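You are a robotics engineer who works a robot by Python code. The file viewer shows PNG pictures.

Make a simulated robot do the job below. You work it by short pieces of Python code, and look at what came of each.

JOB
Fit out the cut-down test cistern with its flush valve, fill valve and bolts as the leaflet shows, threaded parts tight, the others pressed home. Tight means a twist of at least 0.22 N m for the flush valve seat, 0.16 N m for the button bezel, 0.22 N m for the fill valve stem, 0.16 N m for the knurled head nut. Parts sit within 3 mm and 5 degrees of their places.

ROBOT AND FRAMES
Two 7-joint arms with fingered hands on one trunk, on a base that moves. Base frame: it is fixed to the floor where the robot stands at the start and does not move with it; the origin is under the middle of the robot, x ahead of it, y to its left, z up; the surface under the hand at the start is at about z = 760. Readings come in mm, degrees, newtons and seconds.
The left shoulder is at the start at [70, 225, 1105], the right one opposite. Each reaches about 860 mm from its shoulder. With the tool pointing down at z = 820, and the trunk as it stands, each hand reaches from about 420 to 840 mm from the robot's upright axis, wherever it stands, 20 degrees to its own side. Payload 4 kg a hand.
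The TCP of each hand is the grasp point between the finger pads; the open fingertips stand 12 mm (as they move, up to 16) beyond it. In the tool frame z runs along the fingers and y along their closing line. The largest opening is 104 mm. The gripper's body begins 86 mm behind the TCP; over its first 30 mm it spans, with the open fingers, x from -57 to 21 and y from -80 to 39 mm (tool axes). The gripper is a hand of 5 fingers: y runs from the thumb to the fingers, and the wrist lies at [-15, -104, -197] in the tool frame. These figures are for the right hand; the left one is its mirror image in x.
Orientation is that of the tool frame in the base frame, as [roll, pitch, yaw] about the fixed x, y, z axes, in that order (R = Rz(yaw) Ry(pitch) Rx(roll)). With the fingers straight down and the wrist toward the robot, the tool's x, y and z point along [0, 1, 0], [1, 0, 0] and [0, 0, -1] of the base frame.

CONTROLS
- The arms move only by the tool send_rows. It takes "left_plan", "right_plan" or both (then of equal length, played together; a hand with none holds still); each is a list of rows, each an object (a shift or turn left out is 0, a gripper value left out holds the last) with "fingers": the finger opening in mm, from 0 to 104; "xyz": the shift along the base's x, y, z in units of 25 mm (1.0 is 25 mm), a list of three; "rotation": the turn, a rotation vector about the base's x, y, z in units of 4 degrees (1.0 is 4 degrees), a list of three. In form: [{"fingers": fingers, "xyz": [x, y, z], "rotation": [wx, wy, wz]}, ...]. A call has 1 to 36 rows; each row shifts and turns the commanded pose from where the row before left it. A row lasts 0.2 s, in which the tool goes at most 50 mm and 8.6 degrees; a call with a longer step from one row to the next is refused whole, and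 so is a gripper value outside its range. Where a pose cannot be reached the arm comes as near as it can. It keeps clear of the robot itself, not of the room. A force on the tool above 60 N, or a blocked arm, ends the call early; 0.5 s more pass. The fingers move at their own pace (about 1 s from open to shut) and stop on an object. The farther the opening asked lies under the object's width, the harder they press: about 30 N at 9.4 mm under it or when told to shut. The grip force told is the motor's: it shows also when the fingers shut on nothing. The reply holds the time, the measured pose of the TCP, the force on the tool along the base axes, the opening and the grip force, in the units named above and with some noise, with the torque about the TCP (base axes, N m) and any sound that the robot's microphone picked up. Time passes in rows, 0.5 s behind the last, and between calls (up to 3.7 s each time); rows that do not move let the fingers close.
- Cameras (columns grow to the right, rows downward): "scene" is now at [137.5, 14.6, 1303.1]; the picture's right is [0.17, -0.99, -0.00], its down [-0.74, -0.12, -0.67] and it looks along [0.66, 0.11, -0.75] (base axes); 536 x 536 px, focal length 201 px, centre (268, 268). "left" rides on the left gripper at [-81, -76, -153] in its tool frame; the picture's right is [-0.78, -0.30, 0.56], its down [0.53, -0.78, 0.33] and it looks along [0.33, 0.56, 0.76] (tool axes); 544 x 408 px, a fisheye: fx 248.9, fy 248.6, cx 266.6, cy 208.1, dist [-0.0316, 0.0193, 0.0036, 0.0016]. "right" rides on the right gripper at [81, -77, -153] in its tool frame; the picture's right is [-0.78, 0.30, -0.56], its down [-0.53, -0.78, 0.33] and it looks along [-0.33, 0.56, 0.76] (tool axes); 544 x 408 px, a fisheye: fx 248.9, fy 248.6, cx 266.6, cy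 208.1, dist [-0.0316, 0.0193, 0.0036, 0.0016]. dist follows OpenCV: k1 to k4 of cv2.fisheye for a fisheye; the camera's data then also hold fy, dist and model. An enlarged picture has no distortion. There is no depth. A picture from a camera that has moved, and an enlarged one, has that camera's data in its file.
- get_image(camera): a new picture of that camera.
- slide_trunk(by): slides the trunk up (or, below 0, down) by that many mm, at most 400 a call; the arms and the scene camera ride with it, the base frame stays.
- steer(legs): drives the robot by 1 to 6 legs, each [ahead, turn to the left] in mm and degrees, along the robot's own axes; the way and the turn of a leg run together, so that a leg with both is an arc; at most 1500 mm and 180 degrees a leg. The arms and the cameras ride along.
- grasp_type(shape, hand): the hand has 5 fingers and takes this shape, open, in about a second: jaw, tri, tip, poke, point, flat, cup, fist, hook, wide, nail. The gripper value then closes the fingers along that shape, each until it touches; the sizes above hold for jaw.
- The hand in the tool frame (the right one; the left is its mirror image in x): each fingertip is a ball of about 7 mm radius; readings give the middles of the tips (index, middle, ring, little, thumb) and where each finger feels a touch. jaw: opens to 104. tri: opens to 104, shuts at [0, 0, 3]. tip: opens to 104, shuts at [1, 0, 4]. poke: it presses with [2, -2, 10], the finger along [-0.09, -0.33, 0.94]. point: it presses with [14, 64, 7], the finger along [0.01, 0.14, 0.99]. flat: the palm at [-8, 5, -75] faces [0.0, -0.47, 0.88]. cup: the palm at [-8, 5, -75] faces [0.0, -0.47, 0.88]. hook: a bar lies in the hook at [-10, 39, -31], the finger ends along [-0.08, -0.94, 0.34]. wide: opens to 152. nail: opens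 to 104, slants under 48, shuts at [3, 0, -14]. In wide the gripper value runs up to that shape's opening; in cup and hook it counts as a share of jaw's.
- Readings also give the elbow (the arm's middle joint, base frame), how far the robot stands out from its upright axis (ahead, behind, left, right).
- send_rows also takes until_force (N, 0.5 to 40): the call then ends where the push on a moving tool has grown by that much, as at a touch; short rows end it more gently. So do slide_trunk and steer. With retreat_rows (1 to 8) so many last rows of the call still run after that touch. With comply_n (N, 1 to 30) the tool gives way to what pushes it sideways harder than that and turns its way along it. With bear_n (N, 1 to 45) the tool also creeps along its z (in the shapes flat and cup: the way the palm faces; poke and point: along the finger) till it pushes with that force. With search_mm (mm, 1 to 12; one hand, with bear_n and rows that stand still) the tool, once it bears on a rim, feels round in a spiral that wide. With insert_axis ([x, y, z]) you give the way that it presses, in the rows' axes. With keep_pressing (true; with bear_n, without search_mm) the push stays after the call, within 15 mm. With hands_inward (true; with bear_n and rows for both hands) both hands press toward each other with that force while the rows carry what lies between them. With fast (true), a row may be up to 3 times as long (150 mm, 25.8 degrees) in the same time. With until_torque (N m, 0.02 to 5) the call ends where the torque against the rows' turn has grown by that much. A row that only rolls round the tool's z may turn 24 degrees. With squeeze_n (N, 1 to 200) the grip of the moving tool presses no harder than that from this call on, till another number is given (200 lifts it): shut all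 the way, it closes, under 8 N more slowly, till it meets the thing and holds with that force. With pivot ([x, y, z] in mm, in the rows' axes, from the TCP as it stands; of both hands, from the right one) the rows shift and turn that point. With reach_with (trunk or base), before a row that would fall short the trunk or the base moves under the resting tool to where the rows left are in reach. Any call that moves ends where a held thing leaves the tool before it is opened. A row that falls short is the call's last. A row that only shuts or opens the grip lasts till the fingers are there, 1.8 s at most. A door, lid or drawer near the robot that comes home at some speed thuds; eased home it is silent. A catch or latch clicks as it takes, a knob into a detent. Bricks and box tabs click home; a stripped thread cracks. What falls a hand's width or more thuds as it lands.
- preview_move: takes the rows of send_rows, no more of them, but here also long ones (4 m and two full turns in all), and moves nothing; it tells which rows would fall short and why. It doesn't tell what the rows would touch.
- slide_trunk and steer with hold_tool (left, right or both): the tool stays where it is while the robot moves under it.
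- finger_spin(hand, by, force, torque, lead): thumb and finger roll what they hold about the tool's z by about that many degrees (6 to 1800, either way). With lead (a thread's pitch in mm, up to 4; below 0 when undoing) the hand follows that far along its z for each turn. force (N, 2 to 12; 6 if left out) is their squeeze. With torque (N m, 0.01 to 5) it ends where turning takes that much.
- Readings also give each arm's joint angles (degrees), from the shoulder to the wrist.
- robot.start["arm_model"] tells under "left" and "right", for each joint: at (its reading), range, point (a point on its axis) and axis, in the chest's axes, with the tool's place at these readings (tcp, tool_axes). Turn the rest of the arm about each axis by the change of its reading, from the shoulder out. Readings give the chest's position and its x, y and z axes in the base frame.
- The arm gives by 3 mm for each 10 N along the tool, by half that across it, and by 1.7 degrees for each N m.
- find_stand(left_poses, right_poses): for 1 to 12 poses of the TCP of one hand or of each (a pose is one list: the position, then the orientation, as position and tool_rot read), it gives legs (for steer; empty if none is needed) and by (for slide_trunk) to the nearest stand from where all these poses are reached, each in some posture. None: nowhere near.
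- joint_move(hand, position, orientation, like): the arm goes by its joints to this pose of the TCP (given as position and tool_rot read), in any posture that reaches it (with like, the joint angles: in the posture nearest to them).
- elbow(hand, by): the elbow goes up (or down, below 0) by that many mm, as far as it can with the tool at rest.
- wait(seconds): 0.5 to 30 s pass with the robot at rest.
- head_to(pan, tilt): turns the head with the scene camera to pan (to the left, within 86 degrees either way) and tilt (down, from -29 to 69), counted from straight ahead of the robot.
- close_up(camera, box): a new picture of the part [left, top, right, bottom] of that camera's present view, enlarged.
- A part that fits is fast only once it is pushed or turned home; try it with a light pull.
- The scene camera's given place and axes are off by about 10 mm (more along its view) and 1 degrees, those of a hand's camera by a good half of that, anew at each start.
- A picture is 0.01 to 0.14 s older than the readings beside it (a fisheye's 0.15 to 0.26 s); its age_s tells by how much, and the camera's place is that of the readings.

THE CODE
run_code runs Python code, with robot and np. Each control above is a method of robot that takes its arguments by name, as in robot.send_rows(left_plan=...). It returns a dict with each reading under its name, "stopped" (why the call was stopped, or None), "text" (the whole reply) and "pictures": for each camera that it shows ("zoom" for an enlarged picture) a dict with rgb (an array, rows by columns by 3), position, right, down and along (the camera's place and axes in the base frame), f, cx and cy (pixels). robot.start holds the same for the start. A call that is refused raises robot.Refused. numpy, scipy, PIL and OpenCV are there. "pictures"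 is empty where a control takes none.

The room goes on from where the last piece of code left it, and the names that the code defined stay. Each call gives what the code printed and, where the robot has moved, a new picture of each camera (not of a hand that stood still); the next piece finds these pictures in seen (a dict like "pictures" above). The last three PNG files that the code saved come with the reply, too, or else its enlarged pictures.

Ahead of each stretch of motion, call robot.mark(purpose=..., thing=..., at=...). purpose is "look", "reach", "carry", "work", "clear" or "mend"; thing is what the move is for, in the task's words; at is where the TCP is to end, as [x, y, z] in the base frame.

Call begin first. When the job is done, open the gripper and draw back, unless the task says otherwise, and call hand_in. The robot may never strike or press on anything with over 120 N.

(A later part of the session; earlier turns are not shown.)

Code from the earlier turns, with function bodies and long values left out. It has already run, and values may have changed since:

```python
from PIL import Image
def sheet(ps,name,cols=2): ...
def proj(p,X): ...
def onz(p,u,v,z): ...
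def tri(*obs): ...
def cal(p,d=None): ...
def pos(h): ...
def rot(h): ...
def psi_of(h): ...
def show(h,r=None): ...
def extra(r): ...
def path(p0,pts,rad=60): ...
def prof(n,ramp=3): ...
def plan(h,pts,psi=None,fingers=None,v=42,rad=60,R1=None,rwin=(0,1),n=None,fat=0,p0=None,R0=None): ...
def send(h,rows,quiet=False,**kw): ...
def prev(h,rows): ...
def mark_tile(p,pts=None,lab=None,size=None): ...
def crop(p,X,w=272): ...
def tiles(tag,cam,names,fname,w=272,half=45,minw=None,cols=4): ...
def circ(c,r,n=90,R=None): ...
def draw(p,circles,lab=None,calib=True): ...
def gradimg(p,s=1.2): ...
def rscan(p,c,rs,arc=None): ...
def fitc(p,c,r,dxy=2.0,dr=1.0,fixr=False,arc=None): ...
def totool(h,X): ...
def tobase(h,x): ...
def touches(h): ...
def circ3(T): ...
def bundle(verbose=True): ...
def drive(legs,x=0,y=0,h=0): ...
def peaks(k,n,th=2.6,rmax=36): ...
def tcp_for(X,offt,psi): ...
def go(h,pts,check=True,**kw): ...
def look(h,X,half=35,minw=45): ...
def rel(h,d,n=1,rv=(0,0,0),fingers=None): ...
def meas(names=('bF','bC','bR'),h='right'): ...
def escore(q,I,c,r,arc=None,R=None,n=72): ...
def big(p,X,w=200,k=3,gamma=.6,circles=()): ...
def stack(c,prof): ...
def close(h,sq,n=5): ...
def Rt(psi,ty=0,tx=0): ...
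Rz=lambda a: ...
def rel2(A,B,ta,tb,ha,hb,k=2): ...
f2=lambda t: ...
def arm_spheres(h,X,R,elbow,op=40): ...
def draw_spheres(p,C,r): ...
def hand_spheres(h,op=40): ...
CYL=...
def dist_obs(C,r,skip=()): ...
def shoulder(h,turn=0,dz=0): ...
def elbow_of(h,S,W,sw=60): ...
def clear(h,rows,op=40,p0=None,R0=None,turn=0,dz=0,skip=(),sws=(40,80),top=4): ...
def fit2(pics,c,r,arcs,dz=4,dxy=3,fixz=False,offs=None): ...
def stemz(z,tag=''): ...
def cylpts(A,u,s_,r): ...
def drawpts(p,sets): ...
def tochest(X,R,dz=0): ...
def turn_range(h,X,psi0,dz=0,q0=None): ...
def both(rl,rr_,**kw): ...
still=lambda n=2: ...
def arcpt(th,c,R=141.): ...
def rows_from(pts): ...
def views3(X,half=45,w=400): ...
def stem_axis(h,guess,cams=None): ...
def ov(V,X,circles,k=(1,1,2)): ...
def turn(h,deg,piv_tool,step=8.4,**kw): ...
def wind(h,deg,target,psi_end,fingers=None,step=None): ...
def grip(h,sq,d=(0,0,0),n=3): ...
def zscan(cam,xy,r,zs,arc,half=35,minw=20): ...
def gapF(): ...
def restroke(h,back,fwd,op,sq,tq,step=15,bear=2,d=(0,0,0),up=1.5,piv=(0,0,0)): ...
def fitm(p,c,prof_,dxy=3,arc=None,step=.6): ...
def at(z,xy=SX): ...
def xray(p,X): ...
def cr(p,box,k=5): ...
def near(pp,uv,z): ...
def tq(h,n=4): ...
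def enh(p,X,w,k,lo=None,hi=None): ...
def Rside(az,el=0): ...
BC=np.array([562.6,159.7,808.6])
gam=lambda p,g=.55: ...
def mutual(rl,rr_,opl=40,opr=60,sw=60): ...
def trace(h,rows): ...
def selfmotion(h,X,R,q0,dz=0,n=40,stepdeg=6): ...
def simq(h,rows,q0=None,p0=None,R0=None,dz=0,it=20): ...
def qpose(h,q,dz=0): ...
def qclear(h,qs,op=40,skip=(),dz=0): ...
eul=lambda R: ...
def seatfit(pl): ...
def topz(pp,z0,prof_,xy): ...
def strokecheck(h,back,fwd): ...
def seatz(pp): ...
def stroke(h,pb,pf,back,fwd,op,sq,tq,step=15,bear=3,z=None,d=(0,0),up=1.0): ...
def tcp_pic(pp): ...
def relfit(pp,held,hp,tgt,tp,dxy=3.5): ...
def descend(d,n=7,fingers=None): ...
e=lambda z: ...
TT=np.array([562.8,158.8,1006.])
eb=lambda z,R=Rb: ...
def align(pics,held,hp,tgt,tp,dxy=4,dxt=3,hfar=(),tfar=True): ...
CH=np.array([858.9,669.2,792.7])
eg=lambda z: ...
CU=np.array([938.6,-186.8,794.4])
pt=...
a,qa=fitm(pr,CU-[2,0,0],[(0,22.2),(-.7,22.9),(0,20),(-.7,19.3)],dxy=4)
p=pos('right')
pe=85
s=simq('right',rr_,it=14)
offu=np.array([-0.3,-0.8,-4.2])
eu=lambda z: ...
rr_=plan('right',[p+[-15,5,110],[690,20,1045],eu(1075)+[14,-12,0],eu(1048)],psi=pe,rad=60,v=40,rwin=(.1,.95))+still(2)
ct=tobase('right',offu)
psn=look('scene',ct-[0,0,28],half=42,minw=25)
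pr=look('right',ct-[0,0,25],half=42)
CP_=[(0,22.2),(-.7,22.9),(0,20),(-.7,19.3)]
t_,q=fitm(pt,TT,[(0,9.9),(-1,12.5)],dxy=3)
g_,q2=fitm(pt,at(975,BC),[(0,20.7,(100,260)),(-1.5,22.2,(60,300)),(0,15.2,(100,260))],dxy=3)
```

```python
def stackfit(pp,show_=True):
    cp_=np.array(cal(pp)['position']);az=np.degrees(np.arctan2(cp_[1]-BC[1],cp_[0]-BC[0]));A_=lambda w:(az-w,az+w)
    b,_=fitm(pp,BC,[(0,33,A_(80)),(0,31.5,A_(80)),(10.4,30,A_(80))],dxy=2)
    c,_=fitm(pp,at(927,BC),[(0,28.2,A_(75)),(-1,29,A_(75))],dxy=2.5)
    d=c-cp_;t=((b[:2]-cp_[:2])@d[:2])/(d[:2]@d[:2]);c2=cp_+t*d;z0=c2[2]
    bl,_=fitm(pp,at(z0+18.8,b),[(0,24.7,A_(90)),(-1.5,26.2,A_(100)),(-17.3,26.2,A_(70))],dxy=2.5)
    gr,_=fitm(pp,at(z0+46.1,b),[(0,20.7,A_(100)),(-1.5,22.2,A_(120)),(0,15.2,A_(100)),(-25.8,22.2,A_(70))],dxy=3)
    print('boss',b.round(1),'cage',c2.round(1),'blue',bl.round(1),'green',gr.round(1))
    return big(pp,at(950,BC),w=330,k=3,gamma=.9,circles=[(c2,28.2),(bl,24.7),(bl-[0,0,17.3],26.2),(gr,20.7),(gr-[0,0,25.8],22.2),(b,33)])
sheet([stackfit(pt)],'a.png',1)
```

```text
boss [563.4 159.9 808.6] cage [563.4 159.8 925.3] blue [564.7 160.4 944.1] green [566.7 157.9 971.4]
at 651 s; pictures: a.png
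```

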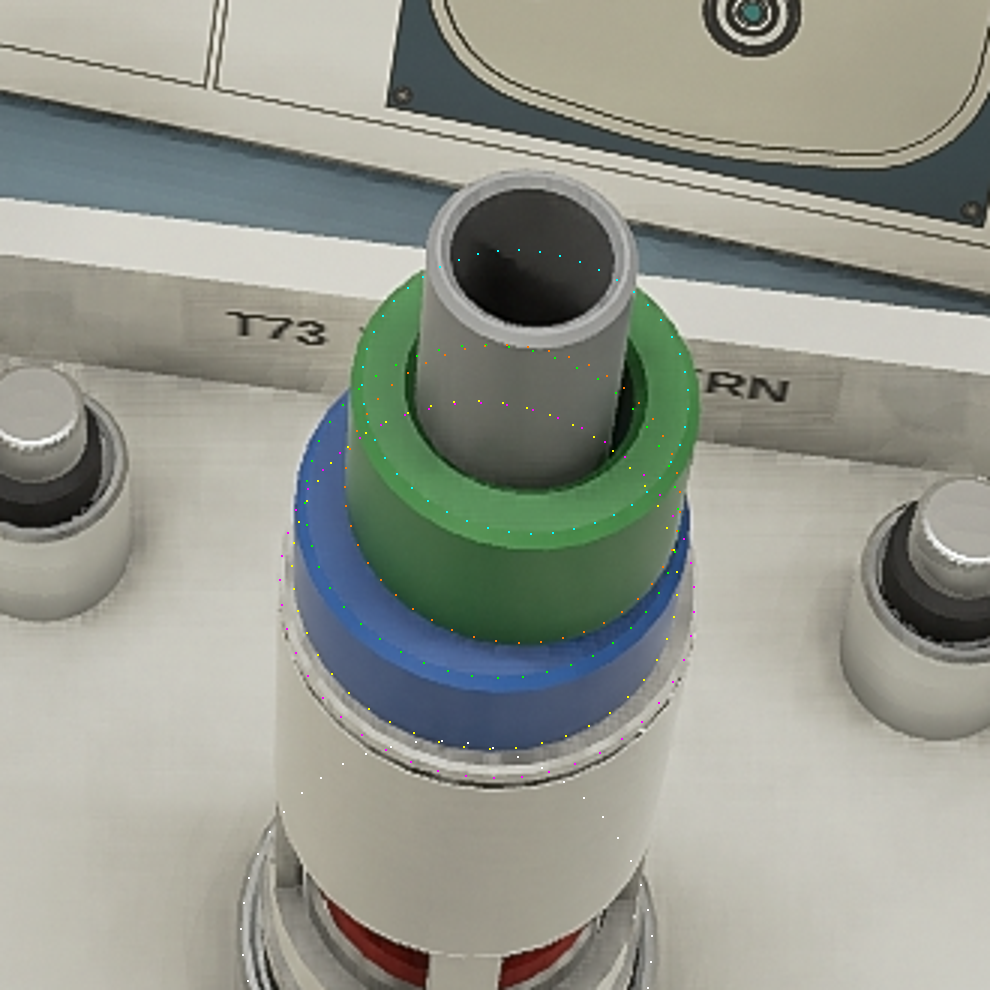

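```python
r=send('right',rel('right',[3.4,-2.5,-3],1)+rel('right',[0,0,-22],7),until_force=3)
r=send('right',still(2))
ct=tobase('right',offu);print(ct)
psn=look('scene',ct-[0,0,25],half=42,minw=25);pr=look('right',ct-[0,0,22],half=42)
sheet([gam(psn,.7),gam(pr,.7)],'a.png')
```

```text
right t 653.2 pos [ 564.8  158.3 1023.6] rot [179.9, -0.3, 174.8] F [0.6, 0.1, -0.6] T [0.08, 0.0, -0.03] open 35.8 grip 20.3 | stop: stopped in row 8 (right hand): the force on the tool changed by as much as was asked; the commanded pose now lies on the row's line, as far along as the tool got
   > right_touch: [[8.1, 21.9, 4.4], [-6.9, 20.7, 3.3], -, -, [-0.4, -21.6, 2.5]]
   > right joints allow a turn about the tool's z of: [170.0, -180.0]
   > heard: snap
   > stopped in row 8 (right hand): the force on the tool changed by as much as was asked; the commanded pose now lies on the row's line, as far along as the tool got
right t 653.6 pos [ 564.9  158.3 1023.6] rot [179.9, -0.3, 174.8] F [1.1, 0.4, -0.3] T [0.05, 0.01, 0.0] open 35.8 grip 19.5 | stop: None
   > left_mean force: [-0.13, 0.17, -0.11]
   > right_mean force: [-0.35, 0.06, 0.03]
   > right_touch: [[8.3, 22.2, 3.5], [-7.3, 21.2, 3.7], -, -, [-0.2, -21.5, 2.8]]
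   > right joints allow a turn about the tool's z of: [170.0, -180.0]
[ 565.15  157.47 1027.8 ]
at 654 s; pictures: scene, right, a.png
```

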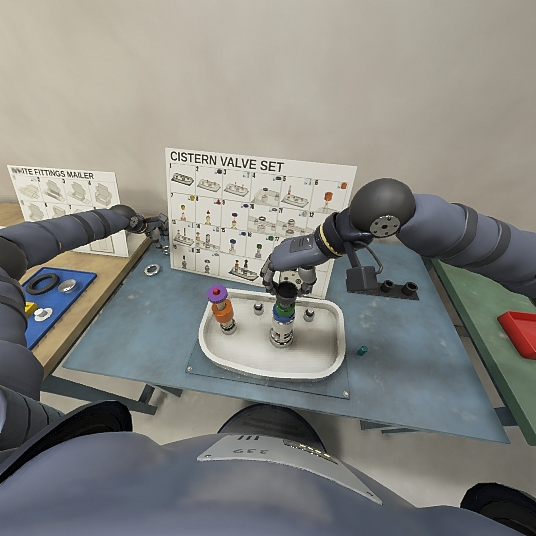

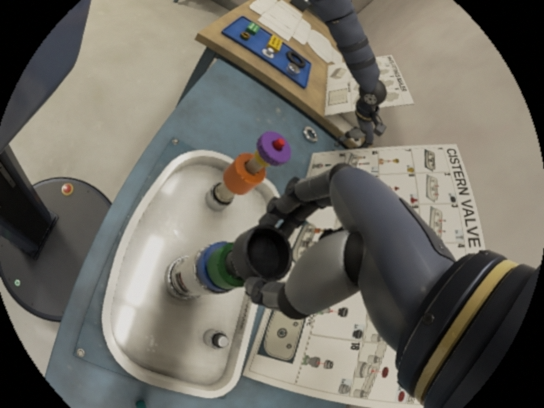

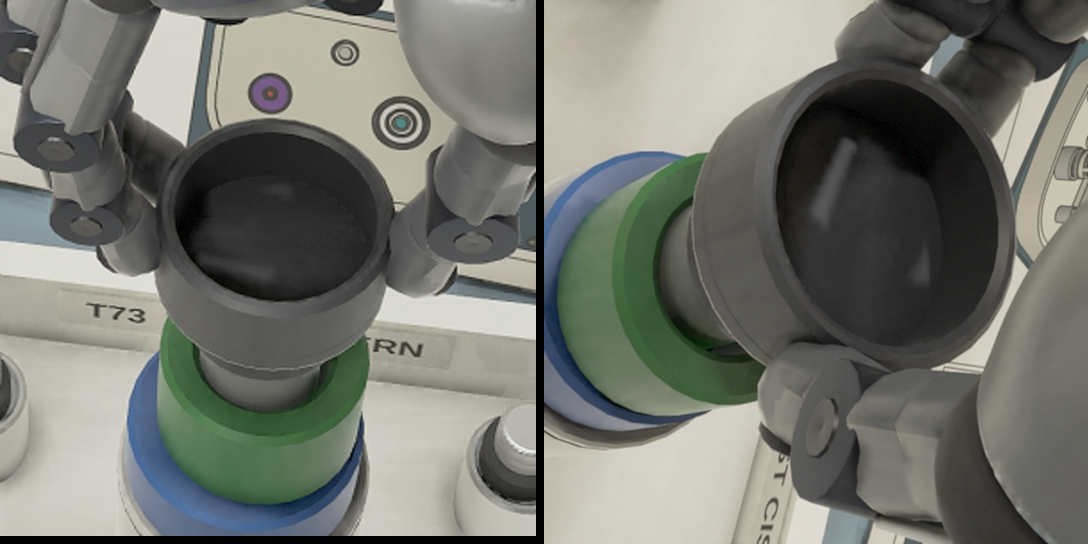

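```python
a,qa=fitm(psn,ct,CP_+[(-19,22.9,(130,230))],dxy=3);print('cup',a,qa)
pb=look('scene',at(850,BC),half=36,minw=20);pb2=look('right',at(850,BC),half=36)
sheet([draw(psn,[(a,22.2),(a,20),(a-[0,0,19],22.9)]),big(pb,at(845,BC),w=270,k=2,gamma=.7,circles=stack(BC+[.6,.2,0],[(852,20),(846,22.4),(808.6,33)])),gam(pb2)],'a.png',3)
```

```text
cup [ 562.83  158.95 1027.8 ] 4.21470736794364
at 654 s; pictures: a.png
```

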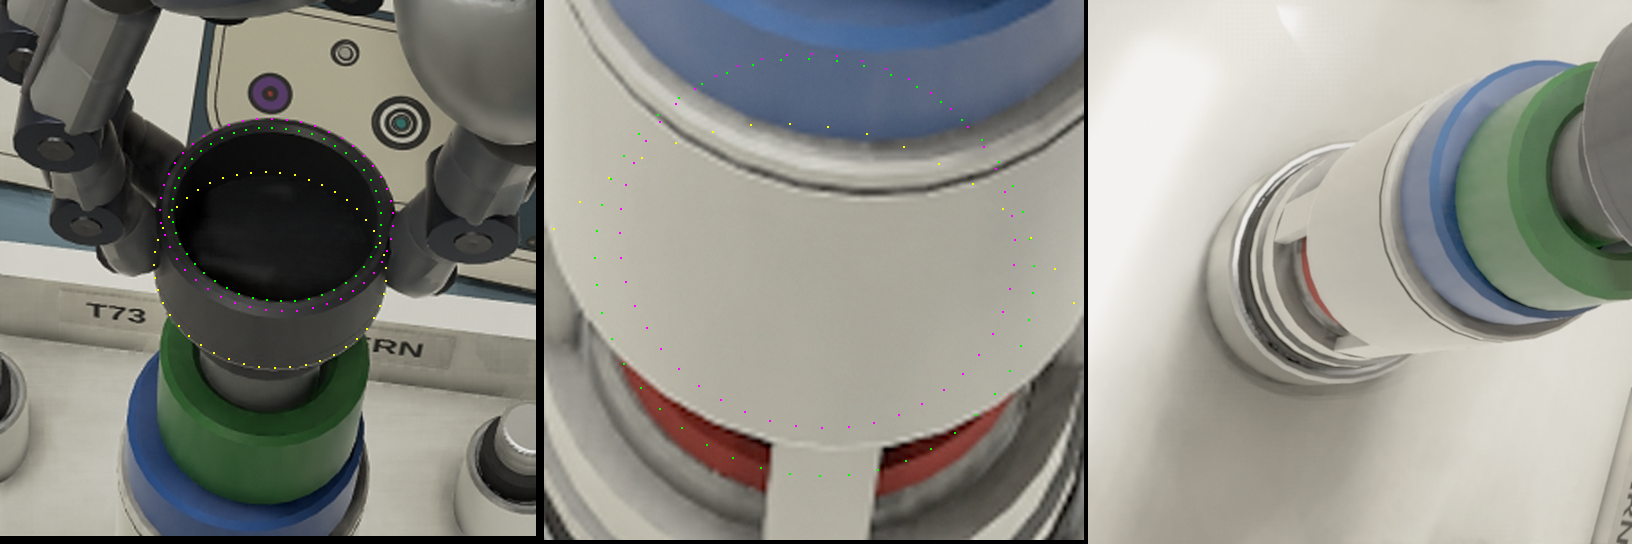

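```python
robot.mark(purpose='work',thing='black cup',at=[564.8,159.2,1023.])
r=send('right',rel('right',[0,0,2.5],2)+rel('right',[-1.0,2.2,0],2)+still(1)+rel('right',[0.8,-1.3,0],2)+still(3))
pz=look('scene',at(985,BC),half=55,minw=20)
r=send('right',rel('right',[0,0,-2.5],2)+still(5),bear_n=9)
pt=look('scene',at(960,BC),half=65);ct=tobase('right',offu);psn=look('scene',ct-[0,0,25],half=42,minw=25)
a,qa=fitm(psn,ct,CP_+[(-19,22.9,(130,230))],dxy=3);print('cup',a,qa)
sheet([stackfit(pt)],'a.png',1)
```

```text
right t 655.9 pos [ 563.8  160.6 1025.5] rot [180.0, -0.3, 174.8] F [0.1, 0.1, -0.6] T [0.01, 0.01, 0.03] open 35.4 grip 20.0 | stop: None
   > left_mean force: [0.19, -0.1, -0.07]
   > right_mean force: [-0.19, -0.02, -0.48]
   > right_touch: [[8.6, 20.5, 3.9], [-7.3, 20.4, 4.2], -, -, [-0.9, -23.1, 3.3]]
   > right joints allow a turn about the tool's z of: [170.0, -180.0]
right t 657.7 pos [ 564.2  160.9 1022.3] rot [179.9, 0.0, 174.8] F [1.0, -0.3, 8.8] T [-0.07, 0.0, 0.03] open 36.2 grip 20.2 | stop: None
   > left_mean force: [-0.05, -0.21, 0.18]
   > right_mean force: [0.77, -0.12, 9.95]
   > right_touch: [[9.3, 21.0, 3.4], [-7.5, 20.2, 3.4], -, -, [0.1, -22.9, 2.9]]
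   > right joints allow a turn about the tool's z of: [170.0, -180.0]
cup [ 563.96  159.14 1026.5 ] 4.168854720413754
boss [563.3 159.8 808.6] cage [563.3 159.7 925.4] blue [564.8 160.4 944.2] green [565.9 158.7 971.5]
at 658 s; pictures: scene, a.png
```

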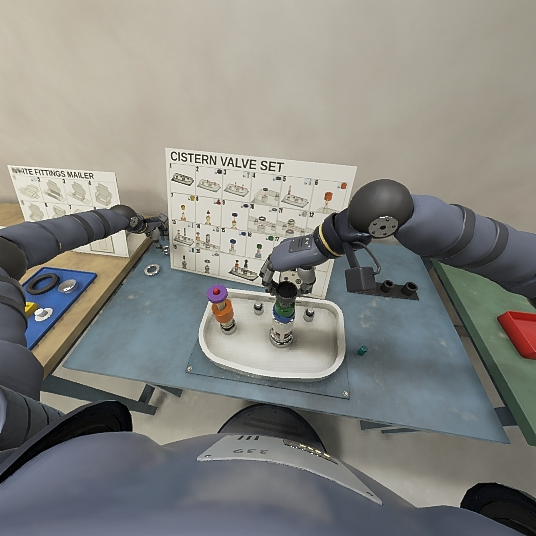

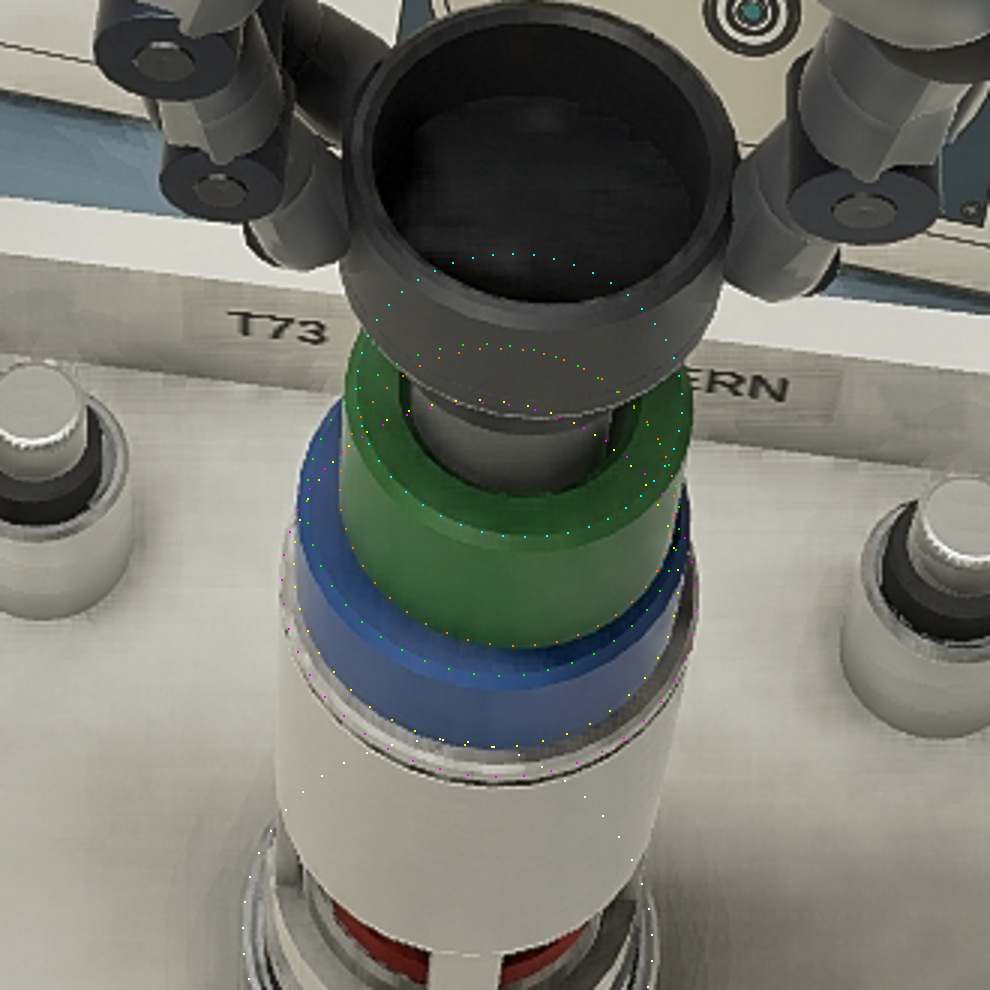

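```python
pl=look('left',CH-[0,0,12],half=26,minw=30)
best=[]
a,ra,qa=fitc(pl,CH,15.5,dxy=4,dr=1.5);b,rb,qb=fitc(pl,a,9.5,dxy=1.5,dr=1.5);print(a,ra,qa,b,rb,qb,tcp_pic(pl))
for r_ in (ra,18,18.5,19,19.5): print(round(r_,1),zscan('left',a[:2],r_,np.arange(756,795,.25),(-170,-60),half=26,minw=30)[0])
pz=look('left',[756.5,683.5,770],half=36,minw=30)
ps_=look('scene',CH-[0,0,12],half=30,minw=15)
sheet([big(pl,CH-[0,0,12],w=544,k=1,gamma=.8,circles=[(a,ra),(b,rb)]),pz,ps_],'a.png',3)
```

```text
[861.08 665.64 792.7 ] 15.608556597252308 4.254675078432095 [861.71 664.56 792.7 ] 8.184385970296312 4.051360065078406 [859.24 668.93 822.39]
15.6 [(776.0, 3.9), (776.5, 4.0), (778.0, 3.8), (789.0, 4.8), (791.8, 3.0), (793.8, 3.9)]
18 [(781.2, 3.1), (781.8, 3.1), (793.2, 3.4), (794.5, 3.2)]
18.5 [(782.8, 3.1), (793.8, 3.7)]
19 []
19.5 []
at 658 s; pictures: a.png
```

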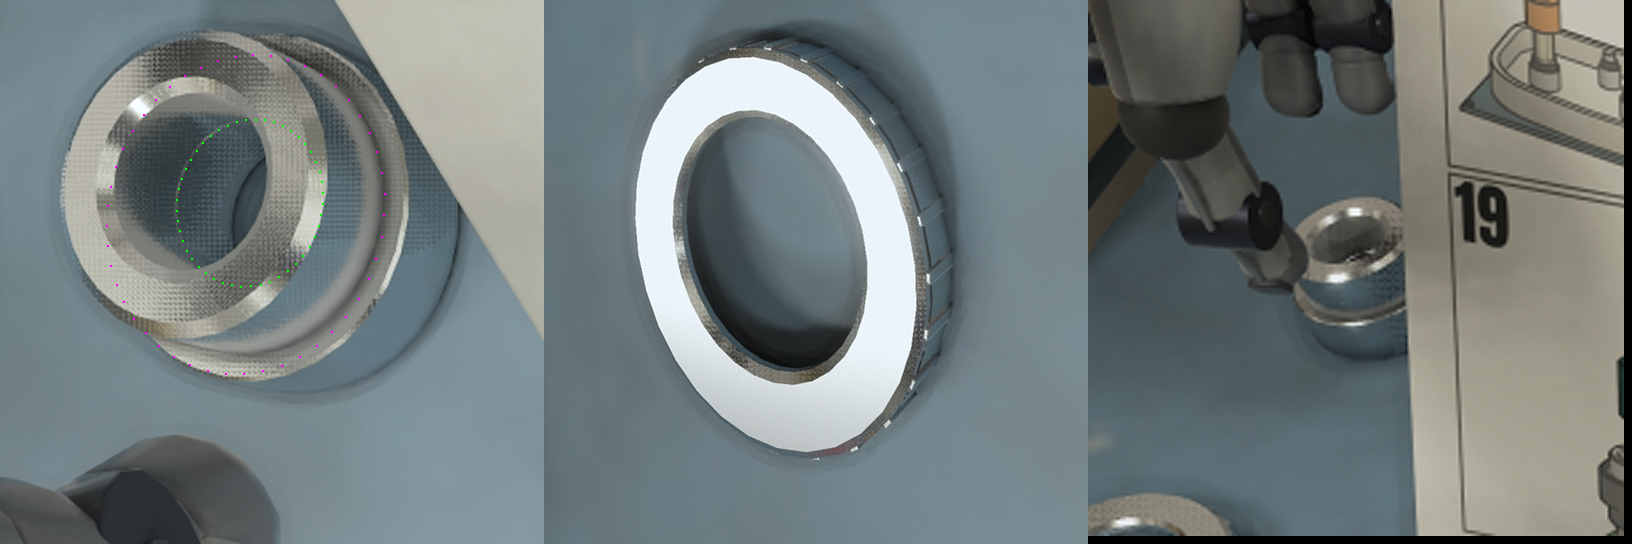

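```python
q=cal(pl);u0,v0=proj(q,CH-[0,0,12])[0];print(u0,v0,pl['rgb'].shape)
im=Image.fromarray(np.asarray(pl['rgb']).astype('uint8'));im.save('b.png')
c0=onz(q,190+(u0-272),183+(v0-272),792.7);print(c0)
a,ra,qa=fitc(pl,c0-[0,0,1.2],15.7,dxy=1,dr=.5);b,rb,qb=fitc(pl,c0,10.2,dxy=1,dr=.5);print(a,ra,qa,b,rb,qb)
I=gradimg(pl)
for r_ in (ra,18,18.5,19,19.5):
    zs=np.arange(756,791,.25);sc=np.array([escore(q,I,np.array([a[0],a[1],z]),r_,(-170,-90)) for z in zs]);print(round(r_,1),[(float(zs[i]),round(float(sc[i]),1)) for i in range(1,len(zs)-1) if sc[i]>sc[i-1] and sc[i]>=sc[i+1] and sc[i]>2.6])
sheet([draw(pl,[(a,ra),(b,rb),(at(777,a),ra),(at(776,a),19),(at(761.5,a),19)])],'a.png',1)
```

```text
269.72567178605357 259.0359006106086 (544, 544, 3)
[866.52 670.84 792.7 ]
[865.85 671.32 791.5 ] 15.432923641530344 5.609849463158552 [866.34 671.92 792.7 ] 10.061470467249874 5.149113957855551
15.4 [(757.25, 3.6), (759.5, 4.2), (760.75, 3.9), (773.25, 6.2), (774.5, 5.0), (777.25, 4.0), (779.75, 4.7), (784.0, 3.4)]
18 [(763.0, 3.4), (765.25, 4.1), (766.5, 4.6), (778.5, 6.9), (779.75, 5.6), (783.25, 3.9), (785.5, 4.1), (789.0, 3.1)]
18.5 [(764.25, 3.2), (766.5, 4.3), (767.75, 4.4), (779.5, 7.2), (780.75, 5.4), (784.5, 3.9), (786.75, 3.9), (790.25, 3.0)]
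19 [(765.25, 3.0), (767.5, 4.3), (768.75, 4.2), (780.75, 6.8), (781.75, 5.3), (785.5, 3.9), (787.5, 3.8), (790.5, 3.0)]
19.5 [(766.25, 3.0), (768.75, 4.2), (769.75, 4.1), (781.75, 6.2), (782.75, 5.4), (786.5, 3.8), (788.25, 3.8)]
at 658 s; pictures: b.png, a.png
```

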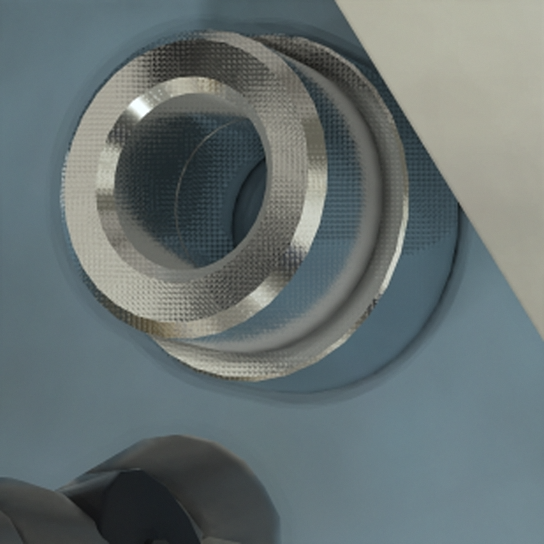

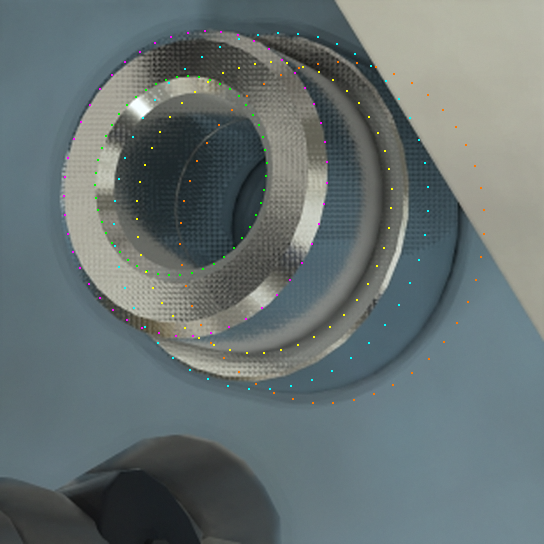

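```python
c1=near(ps_,(265,238),788);s_,qs=fitm(ps_,c1,[(0,10.3),(-1.2,15.9,(100,230))],dxy=2);print(s_,qs)
Xt,e=tri(xray(pl,b),xray(ps_,s_));print(Xt,e)
for z in (786,787,788,789):
    c=onz(*xray(pl,b),z);a2,ra2,_=fitc(pl,c-[0,0,1.2],15.9,dxy=1,dr=.5)
    zs=np.arange(752,785,.25);sc=np.array([escore(q,I,np.array([a2[0],a2[1],zz]),19,(-170,-90)) for zz in zs]);print(z,a2.round(1),round(ra2,1),[(float(zs[i]),round(float(sc[i]),1)) for i in range(1,len(zs)-1) if sc[i]>sc[i-1] and sc[i]>=sc[i+1] and sc[i]>4])
c=onz(*xray(pl,b),787.5)
sheet([draw(pl,stack(c,[(786.3,15.9),(787.5,10.3),(775.2,19),(761.6,19)])),draw(ps_,stack(c,[(786.3,15.9),(787.5,10.3),(775.2,19),(761.6,19)]))],'a.png',2)
```

```text
[865.42 674.34 788.  ] 4.751492518849476
[868.86 676.99 784.39] [0.5, 0.5]
786 [868.  675.  784.8] 16.0 [(758.25, 4.3), (759.5, 4.5), (772.0, 7.1), (773.25, 5.5)]
787 [868.2 675.5 785.8] 14.8 [(757.0, 4.3), (758.5, 4.5), (770.75, 7.1), (772.25, 5.5)]
788 [867.9 674.9 786.8] 14.8 [(758.5, 4.3), (759.75, 4.5), (772.25, 7.2), (773.5, 5.5)]
789 [867.  673.3 787.8] 15.8 [(762.5, 4.3), (763.75, 4.4), (775.75, 7.0), (777.0, 5.3)]
at 658 s; pictures: a.png
```

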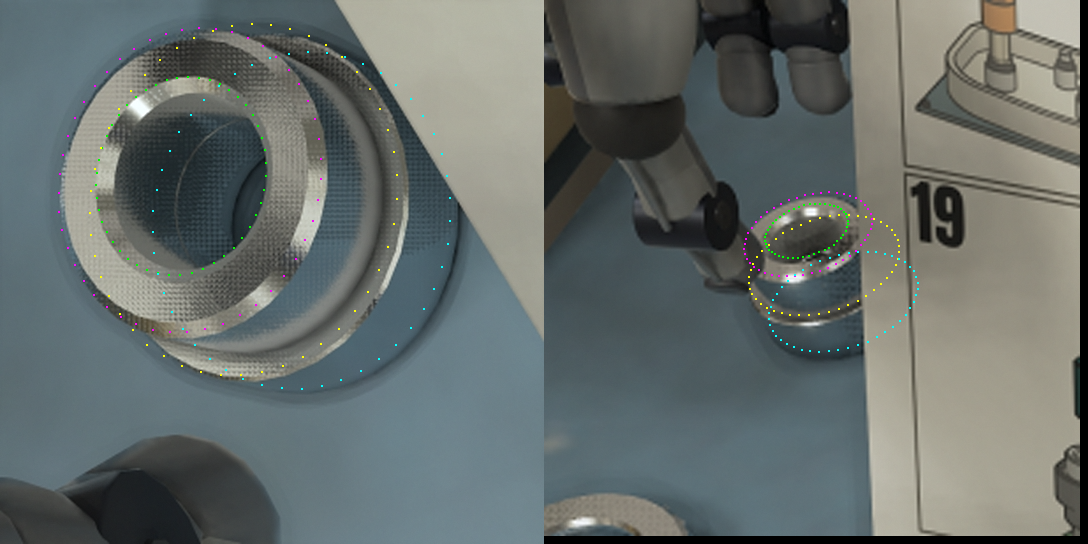

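```python
pr=look('right',ct-[0,0,10],half=34);a,qa=fitm(pr,ct,CP_,dxy=3);q=cal(pr);I=gradimg(pr)
zs=np.arange(1004,1024,.25);sc=np.array([escore(q,I,np.array([a[0],a[1],zz]),19.3,(-20,100)) for zz in zs]);print(a,[(float(zs[i]),round(float(sc[i]),1)) for i in range(1,len(zs)-1) if sc[i]>sc[i-1] and sc[i]>=sc[i+1] and sc[i]>1.6])
CYL['cup']=(563,159.5,23,1028);CYL['chrome']=(867.2,674,19,788)
TE=np.array([558.2,-75.0,797.3]);p=pos('right')
rr_=rel('right',[0,0,3],1,fingers=54)+[{'fingers':54}]+plan('right',[p+[0,0,48],[570,30,1060],TE+[2,5,110],TE+[0,0,26]],psi=50,rad=50,p0=p+[0,0,-1],fingers=32,fat=.4,rwin=(.15,.9))+still(2)
s=simq('right',rr_,it=14);cl=qclear('right',[t[0] for t in s],op=54,skip=('cup',));print(len(rr_),s[-1][0].round(),s[-1][2].round(),max(t[1] for t in s).round(1),cl);t=robot.preview_move(right_plan=rr_)['text'];print(t[:100]);trace('right',rr_)
sheet([big(pr,ct-[0,0,10],w=544,k=1,gamma=.45,circles=[(a,22.2),(a,20),(a-[0,0,15],19.3)])],'a.png',1)
```

```text
[ 565.27  160.65 1026.5 ] [(1011.0, 1.7)]
17 [ 49.  80. -79. 133.  58. -37.   9.] [ 320. -397. 1120.] 0.0 [('tube', (18, 0, 22)), ('teal', (29, 16, 22)), ('green', (41, 1, 22)), ('blue', (69, 1, 22))]
every row is in reach
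right fingertips at the last pose, as now bent (base frame): [[568.0, -51.0, 8
[[564, 161, 1025], [564, 161, 1025], [564, 160, 1035], [565, 153, 1056], [566, 121, 1071], [568, 81, 1068], [569, 43, 1058], [568, 11, 1034], [566, -11, 1001], [564, -33, 967], [562, -54, 933], [560, -68, 895], [559, -73, 859], [558, -74, 837], [558, -75, 827], [558, -75, 827], [558, -75, 827]]
at 658 s; pictures: scene, a.png
```

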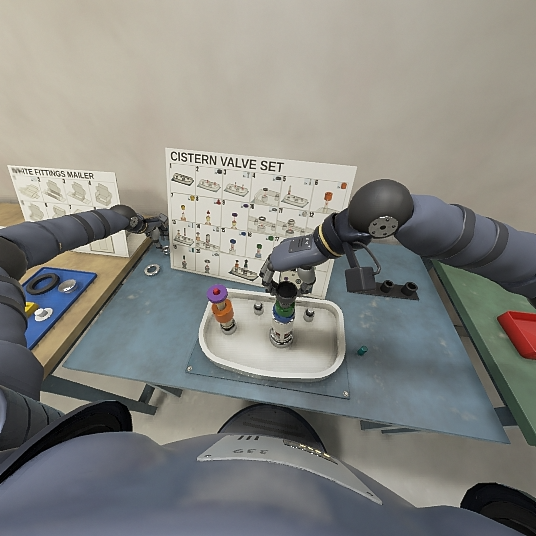

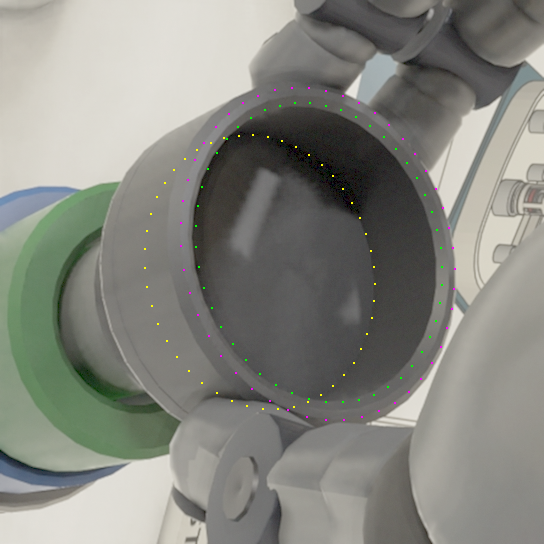

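```python
CH=np.array([867.2,674.0,787.5])
d=tcp_for([CH[0],CH[1],788.0],[0,-1.2,0],15)-(tcp_pic(pl)+pos('left'))/2;print(d)
rl=descend(d,8,44);print(robot.preview_move(left_plan=rl)['text'][:60]);s=simq('left',rl,it=14);print(qclear('left',[t[0] for t in s],op=44,skip=('chrome',)))
rl=still(len(rr_)-len(rl)-1)+rl
robot.mark(purpose='reach',thing='button housing',at=[868.4,674.3,788.])
r=both(rl,rr_)
grip('left',14,n=3);show('left')
pl=look('left',CH-[0,0,8],half=30,minw=30);pr=look('right',TE-[0,0,10],half=28,minw=30)
sheet([pl,pr],'a.png')
```

```text
[  8.84   5.05 -34.1 ]
every row is in reach
left fingertips at the last pose, as n
[('leaflet', (22, 7, 21)), ('head', (260, 7, 35)), ('pin', (273, 7, 36)), ('stem', (279, 7, 35))]
left t 661.4 pos [868.6 675.6 787.5] rot [179.9, 0.1, 104.9] F [0.3, -0.3, 0.4] T [0.01, 0.0, 0.0] open 44.0 grip 0.1 | stop: None
right t 661.4 pos [561.3 -74.6 824.9] rot [180.0, -0.4, 140.3] F [0.4, 0.3, -0.2] T [0.01, -0.02, -0.02] open 30.9 grip 0.0 | stop: None
   > left joints allow a turn about the tool's z of: [0.0, 0.0]
   > right joints allow a turn about the tool's z of: [90.0, -210.0]
   grip 10.4 open 23.8 F [-0.1, -0.08, -0.01] [[-6.2, 14.5, 3.7], [5.9, 13.2, 4.1], [0.7, -16.5, 2.8]]
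left t 663.1 pos [868.5 675.7 787.5] rot [179.9, 0.1, 104.9] F [-0.1, 0.6, -0.2] T [-0.02, -0.02, -0.05] open 23.8 grip 10.4 | stop: None
at 663 s; pictures: scene, right, left, a.png
```

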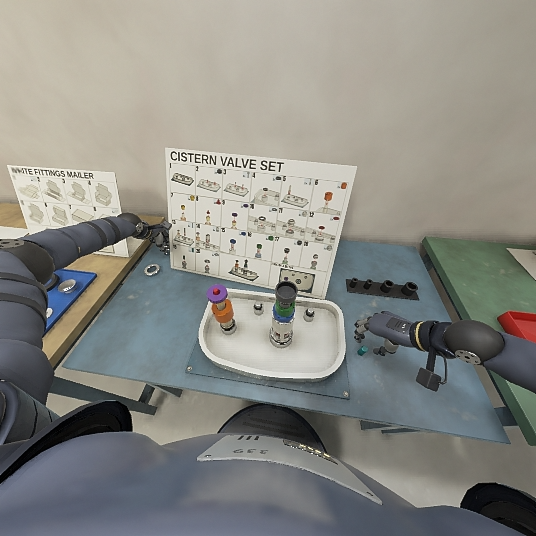

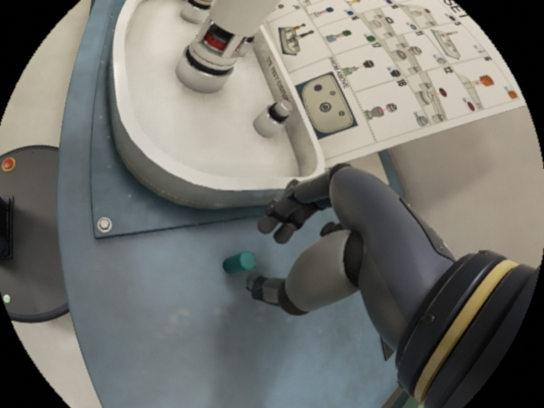

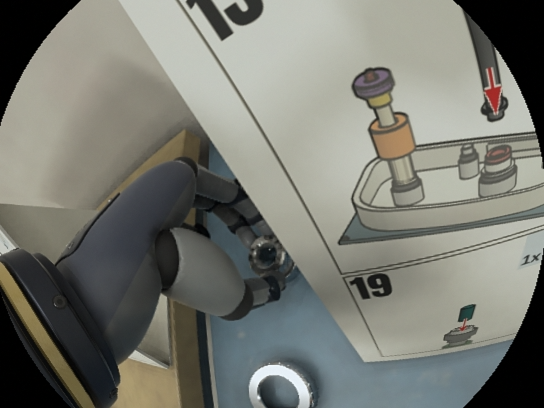

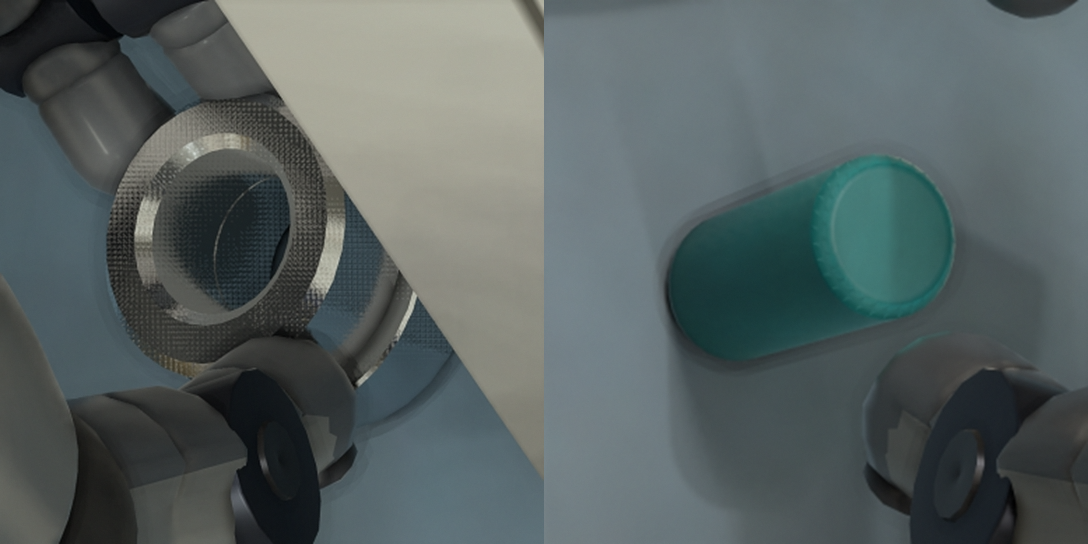

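```python
h_,rh,qh=fitc(pl,near(pl,(217,231),787.5),10.3,dxy=1,dr=.3);offh=rot('left').T@(h_-tcp_pic(pl));print(h_,rh,offh)
te,rt,qt=fitc(pr,near(pr,(347,234),797.3),7,dxy=1,dr=1);print(te,rt,tcp_pic(pr))
psn=look('scene',TE-[0,0,10],half=25,minw=15);te2,rt2,qt2=fitc(psn,TE,rt,dxy=2.5,dr=.5);print(te2,rt2,tri(xray(pr,te),xray(psn,te2)))
offh=np.array([0,-0.5,0.]);CT=np.array([563.2,159.3,1027.5]);p=pos('left');pe=-65
eh=lambda z:tcp_for([CT[0],CT[1],z],offh,pe)
rl=plan('left',[p+[-14,4,55],[770,650,915],[680,440,1045],[605,215,1090],eh(1086)+[4,8,0],eh(1062)],psi=pe,rad=55,v=40,rwin=(.2,.9))+still(2)
s=simq('left',rl,it=14);print(len(rl),s[-1][0].round(),s[-1][2].round(),max(t[1] for t in s).round(1),qclear('left',[t[0] for t in s],op=26,skip=('chrome',)),robot.preview_move(left_plan=rl)['text'][:100]);trace('left',rl)
sheet([draw(pl,[(h_,rh)]),draw(pr,[(te,rt)]),draw(psn,[(te2,rt2)])],'a.png',3)
```

```text
[870.49 676.88 787.5 ] 10.612588282122701 [1.62 1.92 1.19]
[560.05 -73.84 797.3 ] 8.51325647542928 [560.87 -73.02 826.24]
[557.69 -75.06 797.3 ] 8.348378460726394 (array([556.74, -73.74, 801.45]), [0.7, 0.7])
24 [112.  40. -93. 131.  91. -55.  32.] [ 519.  570. 1267.] 0.0 [('cup', (23, 23, 26)), ('leaflet', (26, 0, 21)), ('tube', (46, 23, 22)), ('green', (76, 23, 22))] every row is in reach
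left fingertips at the last pose, as now bent (base frame): [[562.0, 138.0, 10
[[866, 676, 796], [859, 677, 817], [842, 674, 847], [817, 666, 875], [790, 654, 899], [767, 633, 922], [751, 605, 943], [738, 575, 962], [725, 544, 981], [711, 513, 1000], [698, 482, 1019], [685, 450, 1036], [672, 416, 1048], [660, 381, 1057], [648, 345, 1064], [636, 309, 1071], [624, 273, 1078], [612, 238, 1085], [595, 203, 1088], [575, 176, 1084], [565, 162, 1070], [563, 159, 1062], [563, 159, 1062], [563, 159, 1062]]
at 663 s; pictures: scene, a.png
```

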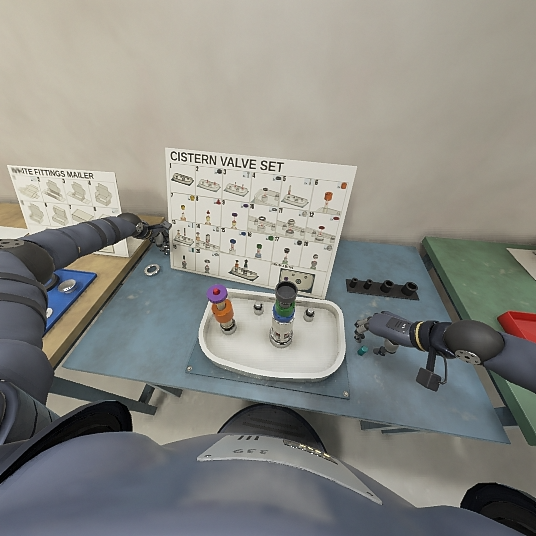

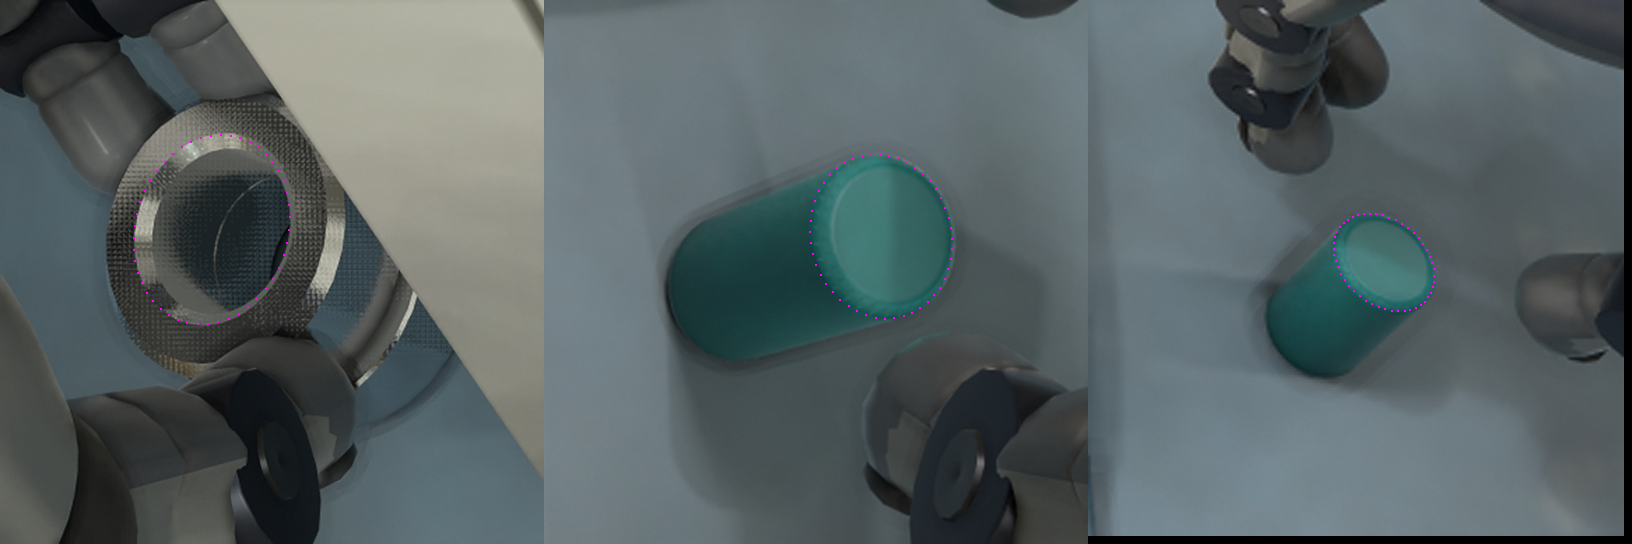

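```python
d=np.array([-1.9,-0.7,797.6-825.5]);rr_=still(8)+descend(d,7,30)+[{'fingers':0}]*7
robot.mark(purpose='carry',thing='button housing',at=[563.2,159.3,1039.])
r=both(rl,rr_,squeeze_n=12)
ct=tobase('left',offh)
psn=look('scene',ct-[0,0,28],half=42,minw=25);pl=look('left',ct-[0,0,25],half=42);pr=look('right',TE-[0,0,10],half=28,minw=30)
sheet([gam(psn,.8),gam(pl,.8),pr],'a.png',3)
```

```text
left t 668.1 pos [ 560.9  158.6 1062.4] rot [180.0, 0.3, 24.8] F [0.1, -0.6, -0.2] T [0.01, -0.02, 0.02] open 23.8 grip 12.4 | stop: None
right t 668.1 pos [557.1 -76.7 795.2] rot [179.9, -0.4, 140.4] F [0.4, -1.0, -0.8] T [0.0, -0.01, 0.01] open 9.0 grip 11.8 | stop: None
   > left_mean force: [0.26, -0.31, -0.2]
   > left_touch: [[-5.9, 13.9, 3.9], [5.7, 15.2, 2.1], -, -, [0.7, -14.8, 3.5]]
   > right_mean force: [0.11, -0.3, 0.22]
   > right_touch: [[6.3, 7.2, 4.5], [-5.6, 6.8, 4.7], -, -, [-0.1, -7.0, 3.6]]
   > left joints allow a turn about the tool's z of: [200.0, -170.0]
   > right joints allow a turn about the tool's z of: [100.0, -230.0]
at 668 s; pictures: scene, right, left, a.png
```

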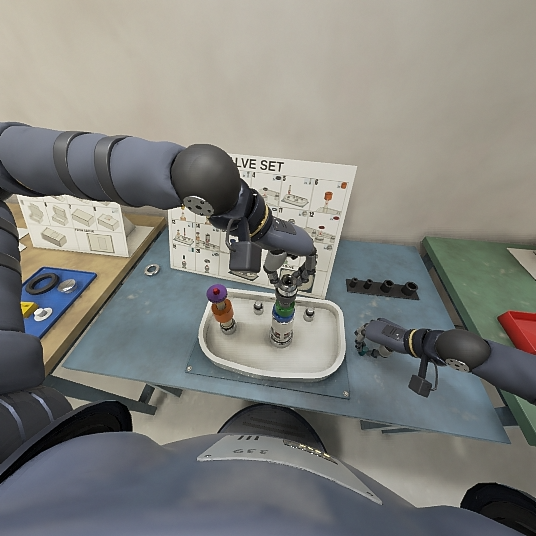

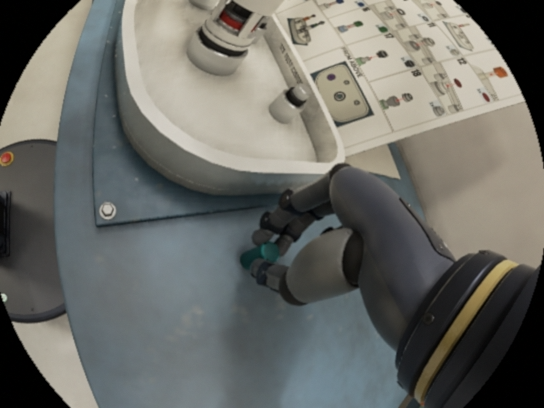

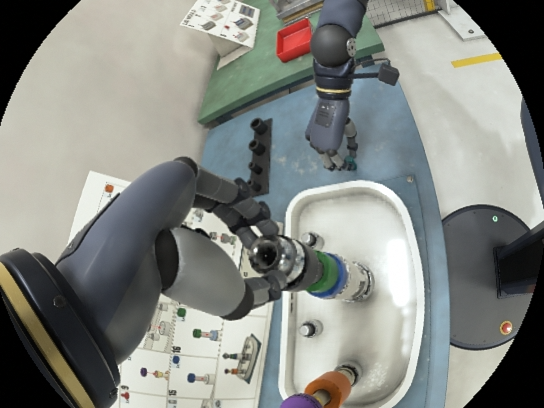

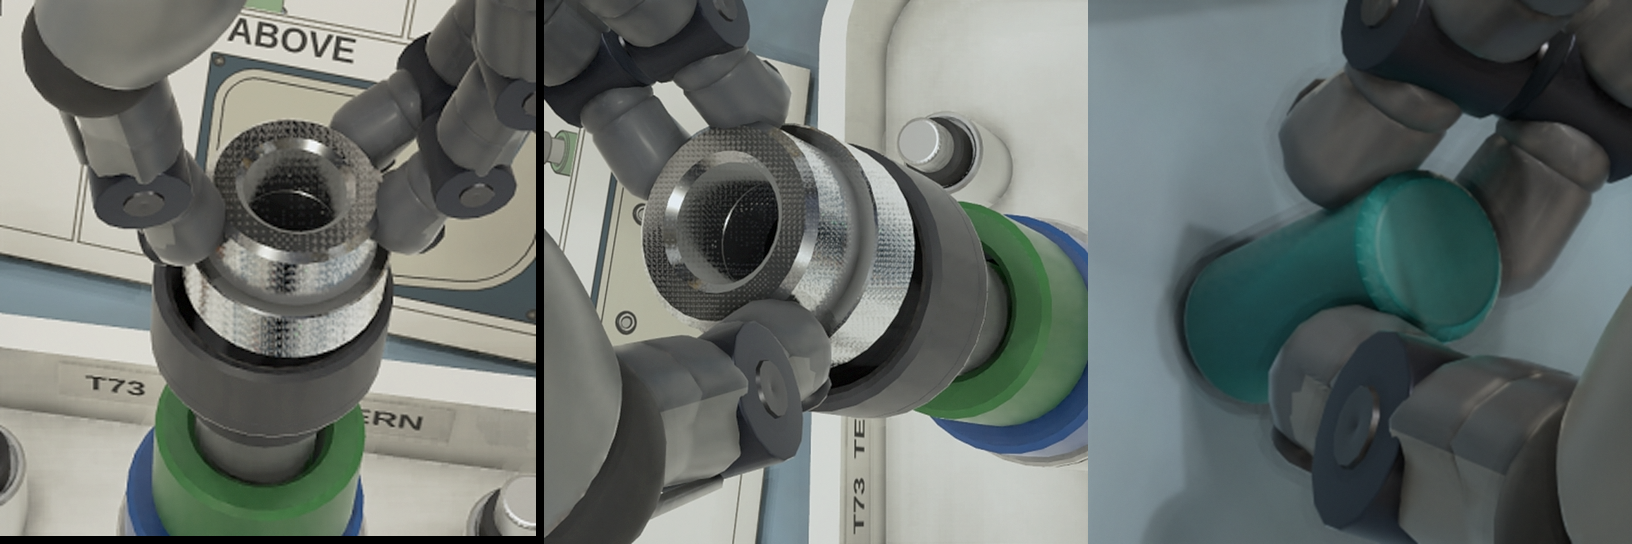

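```python
H,T=align([psn,pl],np.array([561.5,158,1061.5]),[(0,10.3),(-1.2,15.9),(0,14.6)],CT,[(0,22.2,110,250),(-.7,22.9,90,270),(0,20,110,250),(-19,22.9,120,240)],dxy=3.5,dxt=2,hfar=[(-12.3,19,110,250),(-25.8,19,120,240)])
```

```text
scene held [ 560.3  157.8 1061.5] 6.0 target [ 564.2  159.5 1027.5] 4.0 move [  3.8   1.8 -34. ]
left held [ 561.6  158.3 1061.5] 5.3 target [ 564.3  160.4 1027.5] 3.7 move [  2.7   2.1 -34. ]
tri held (array([ 563.63,  157.61, 1057.9 ]), [0.4, 0.4]) target (array([ 566.69,  159.62, 1023.71]), [0.2, 0.2])
at 668 s; pictures: a.png
```

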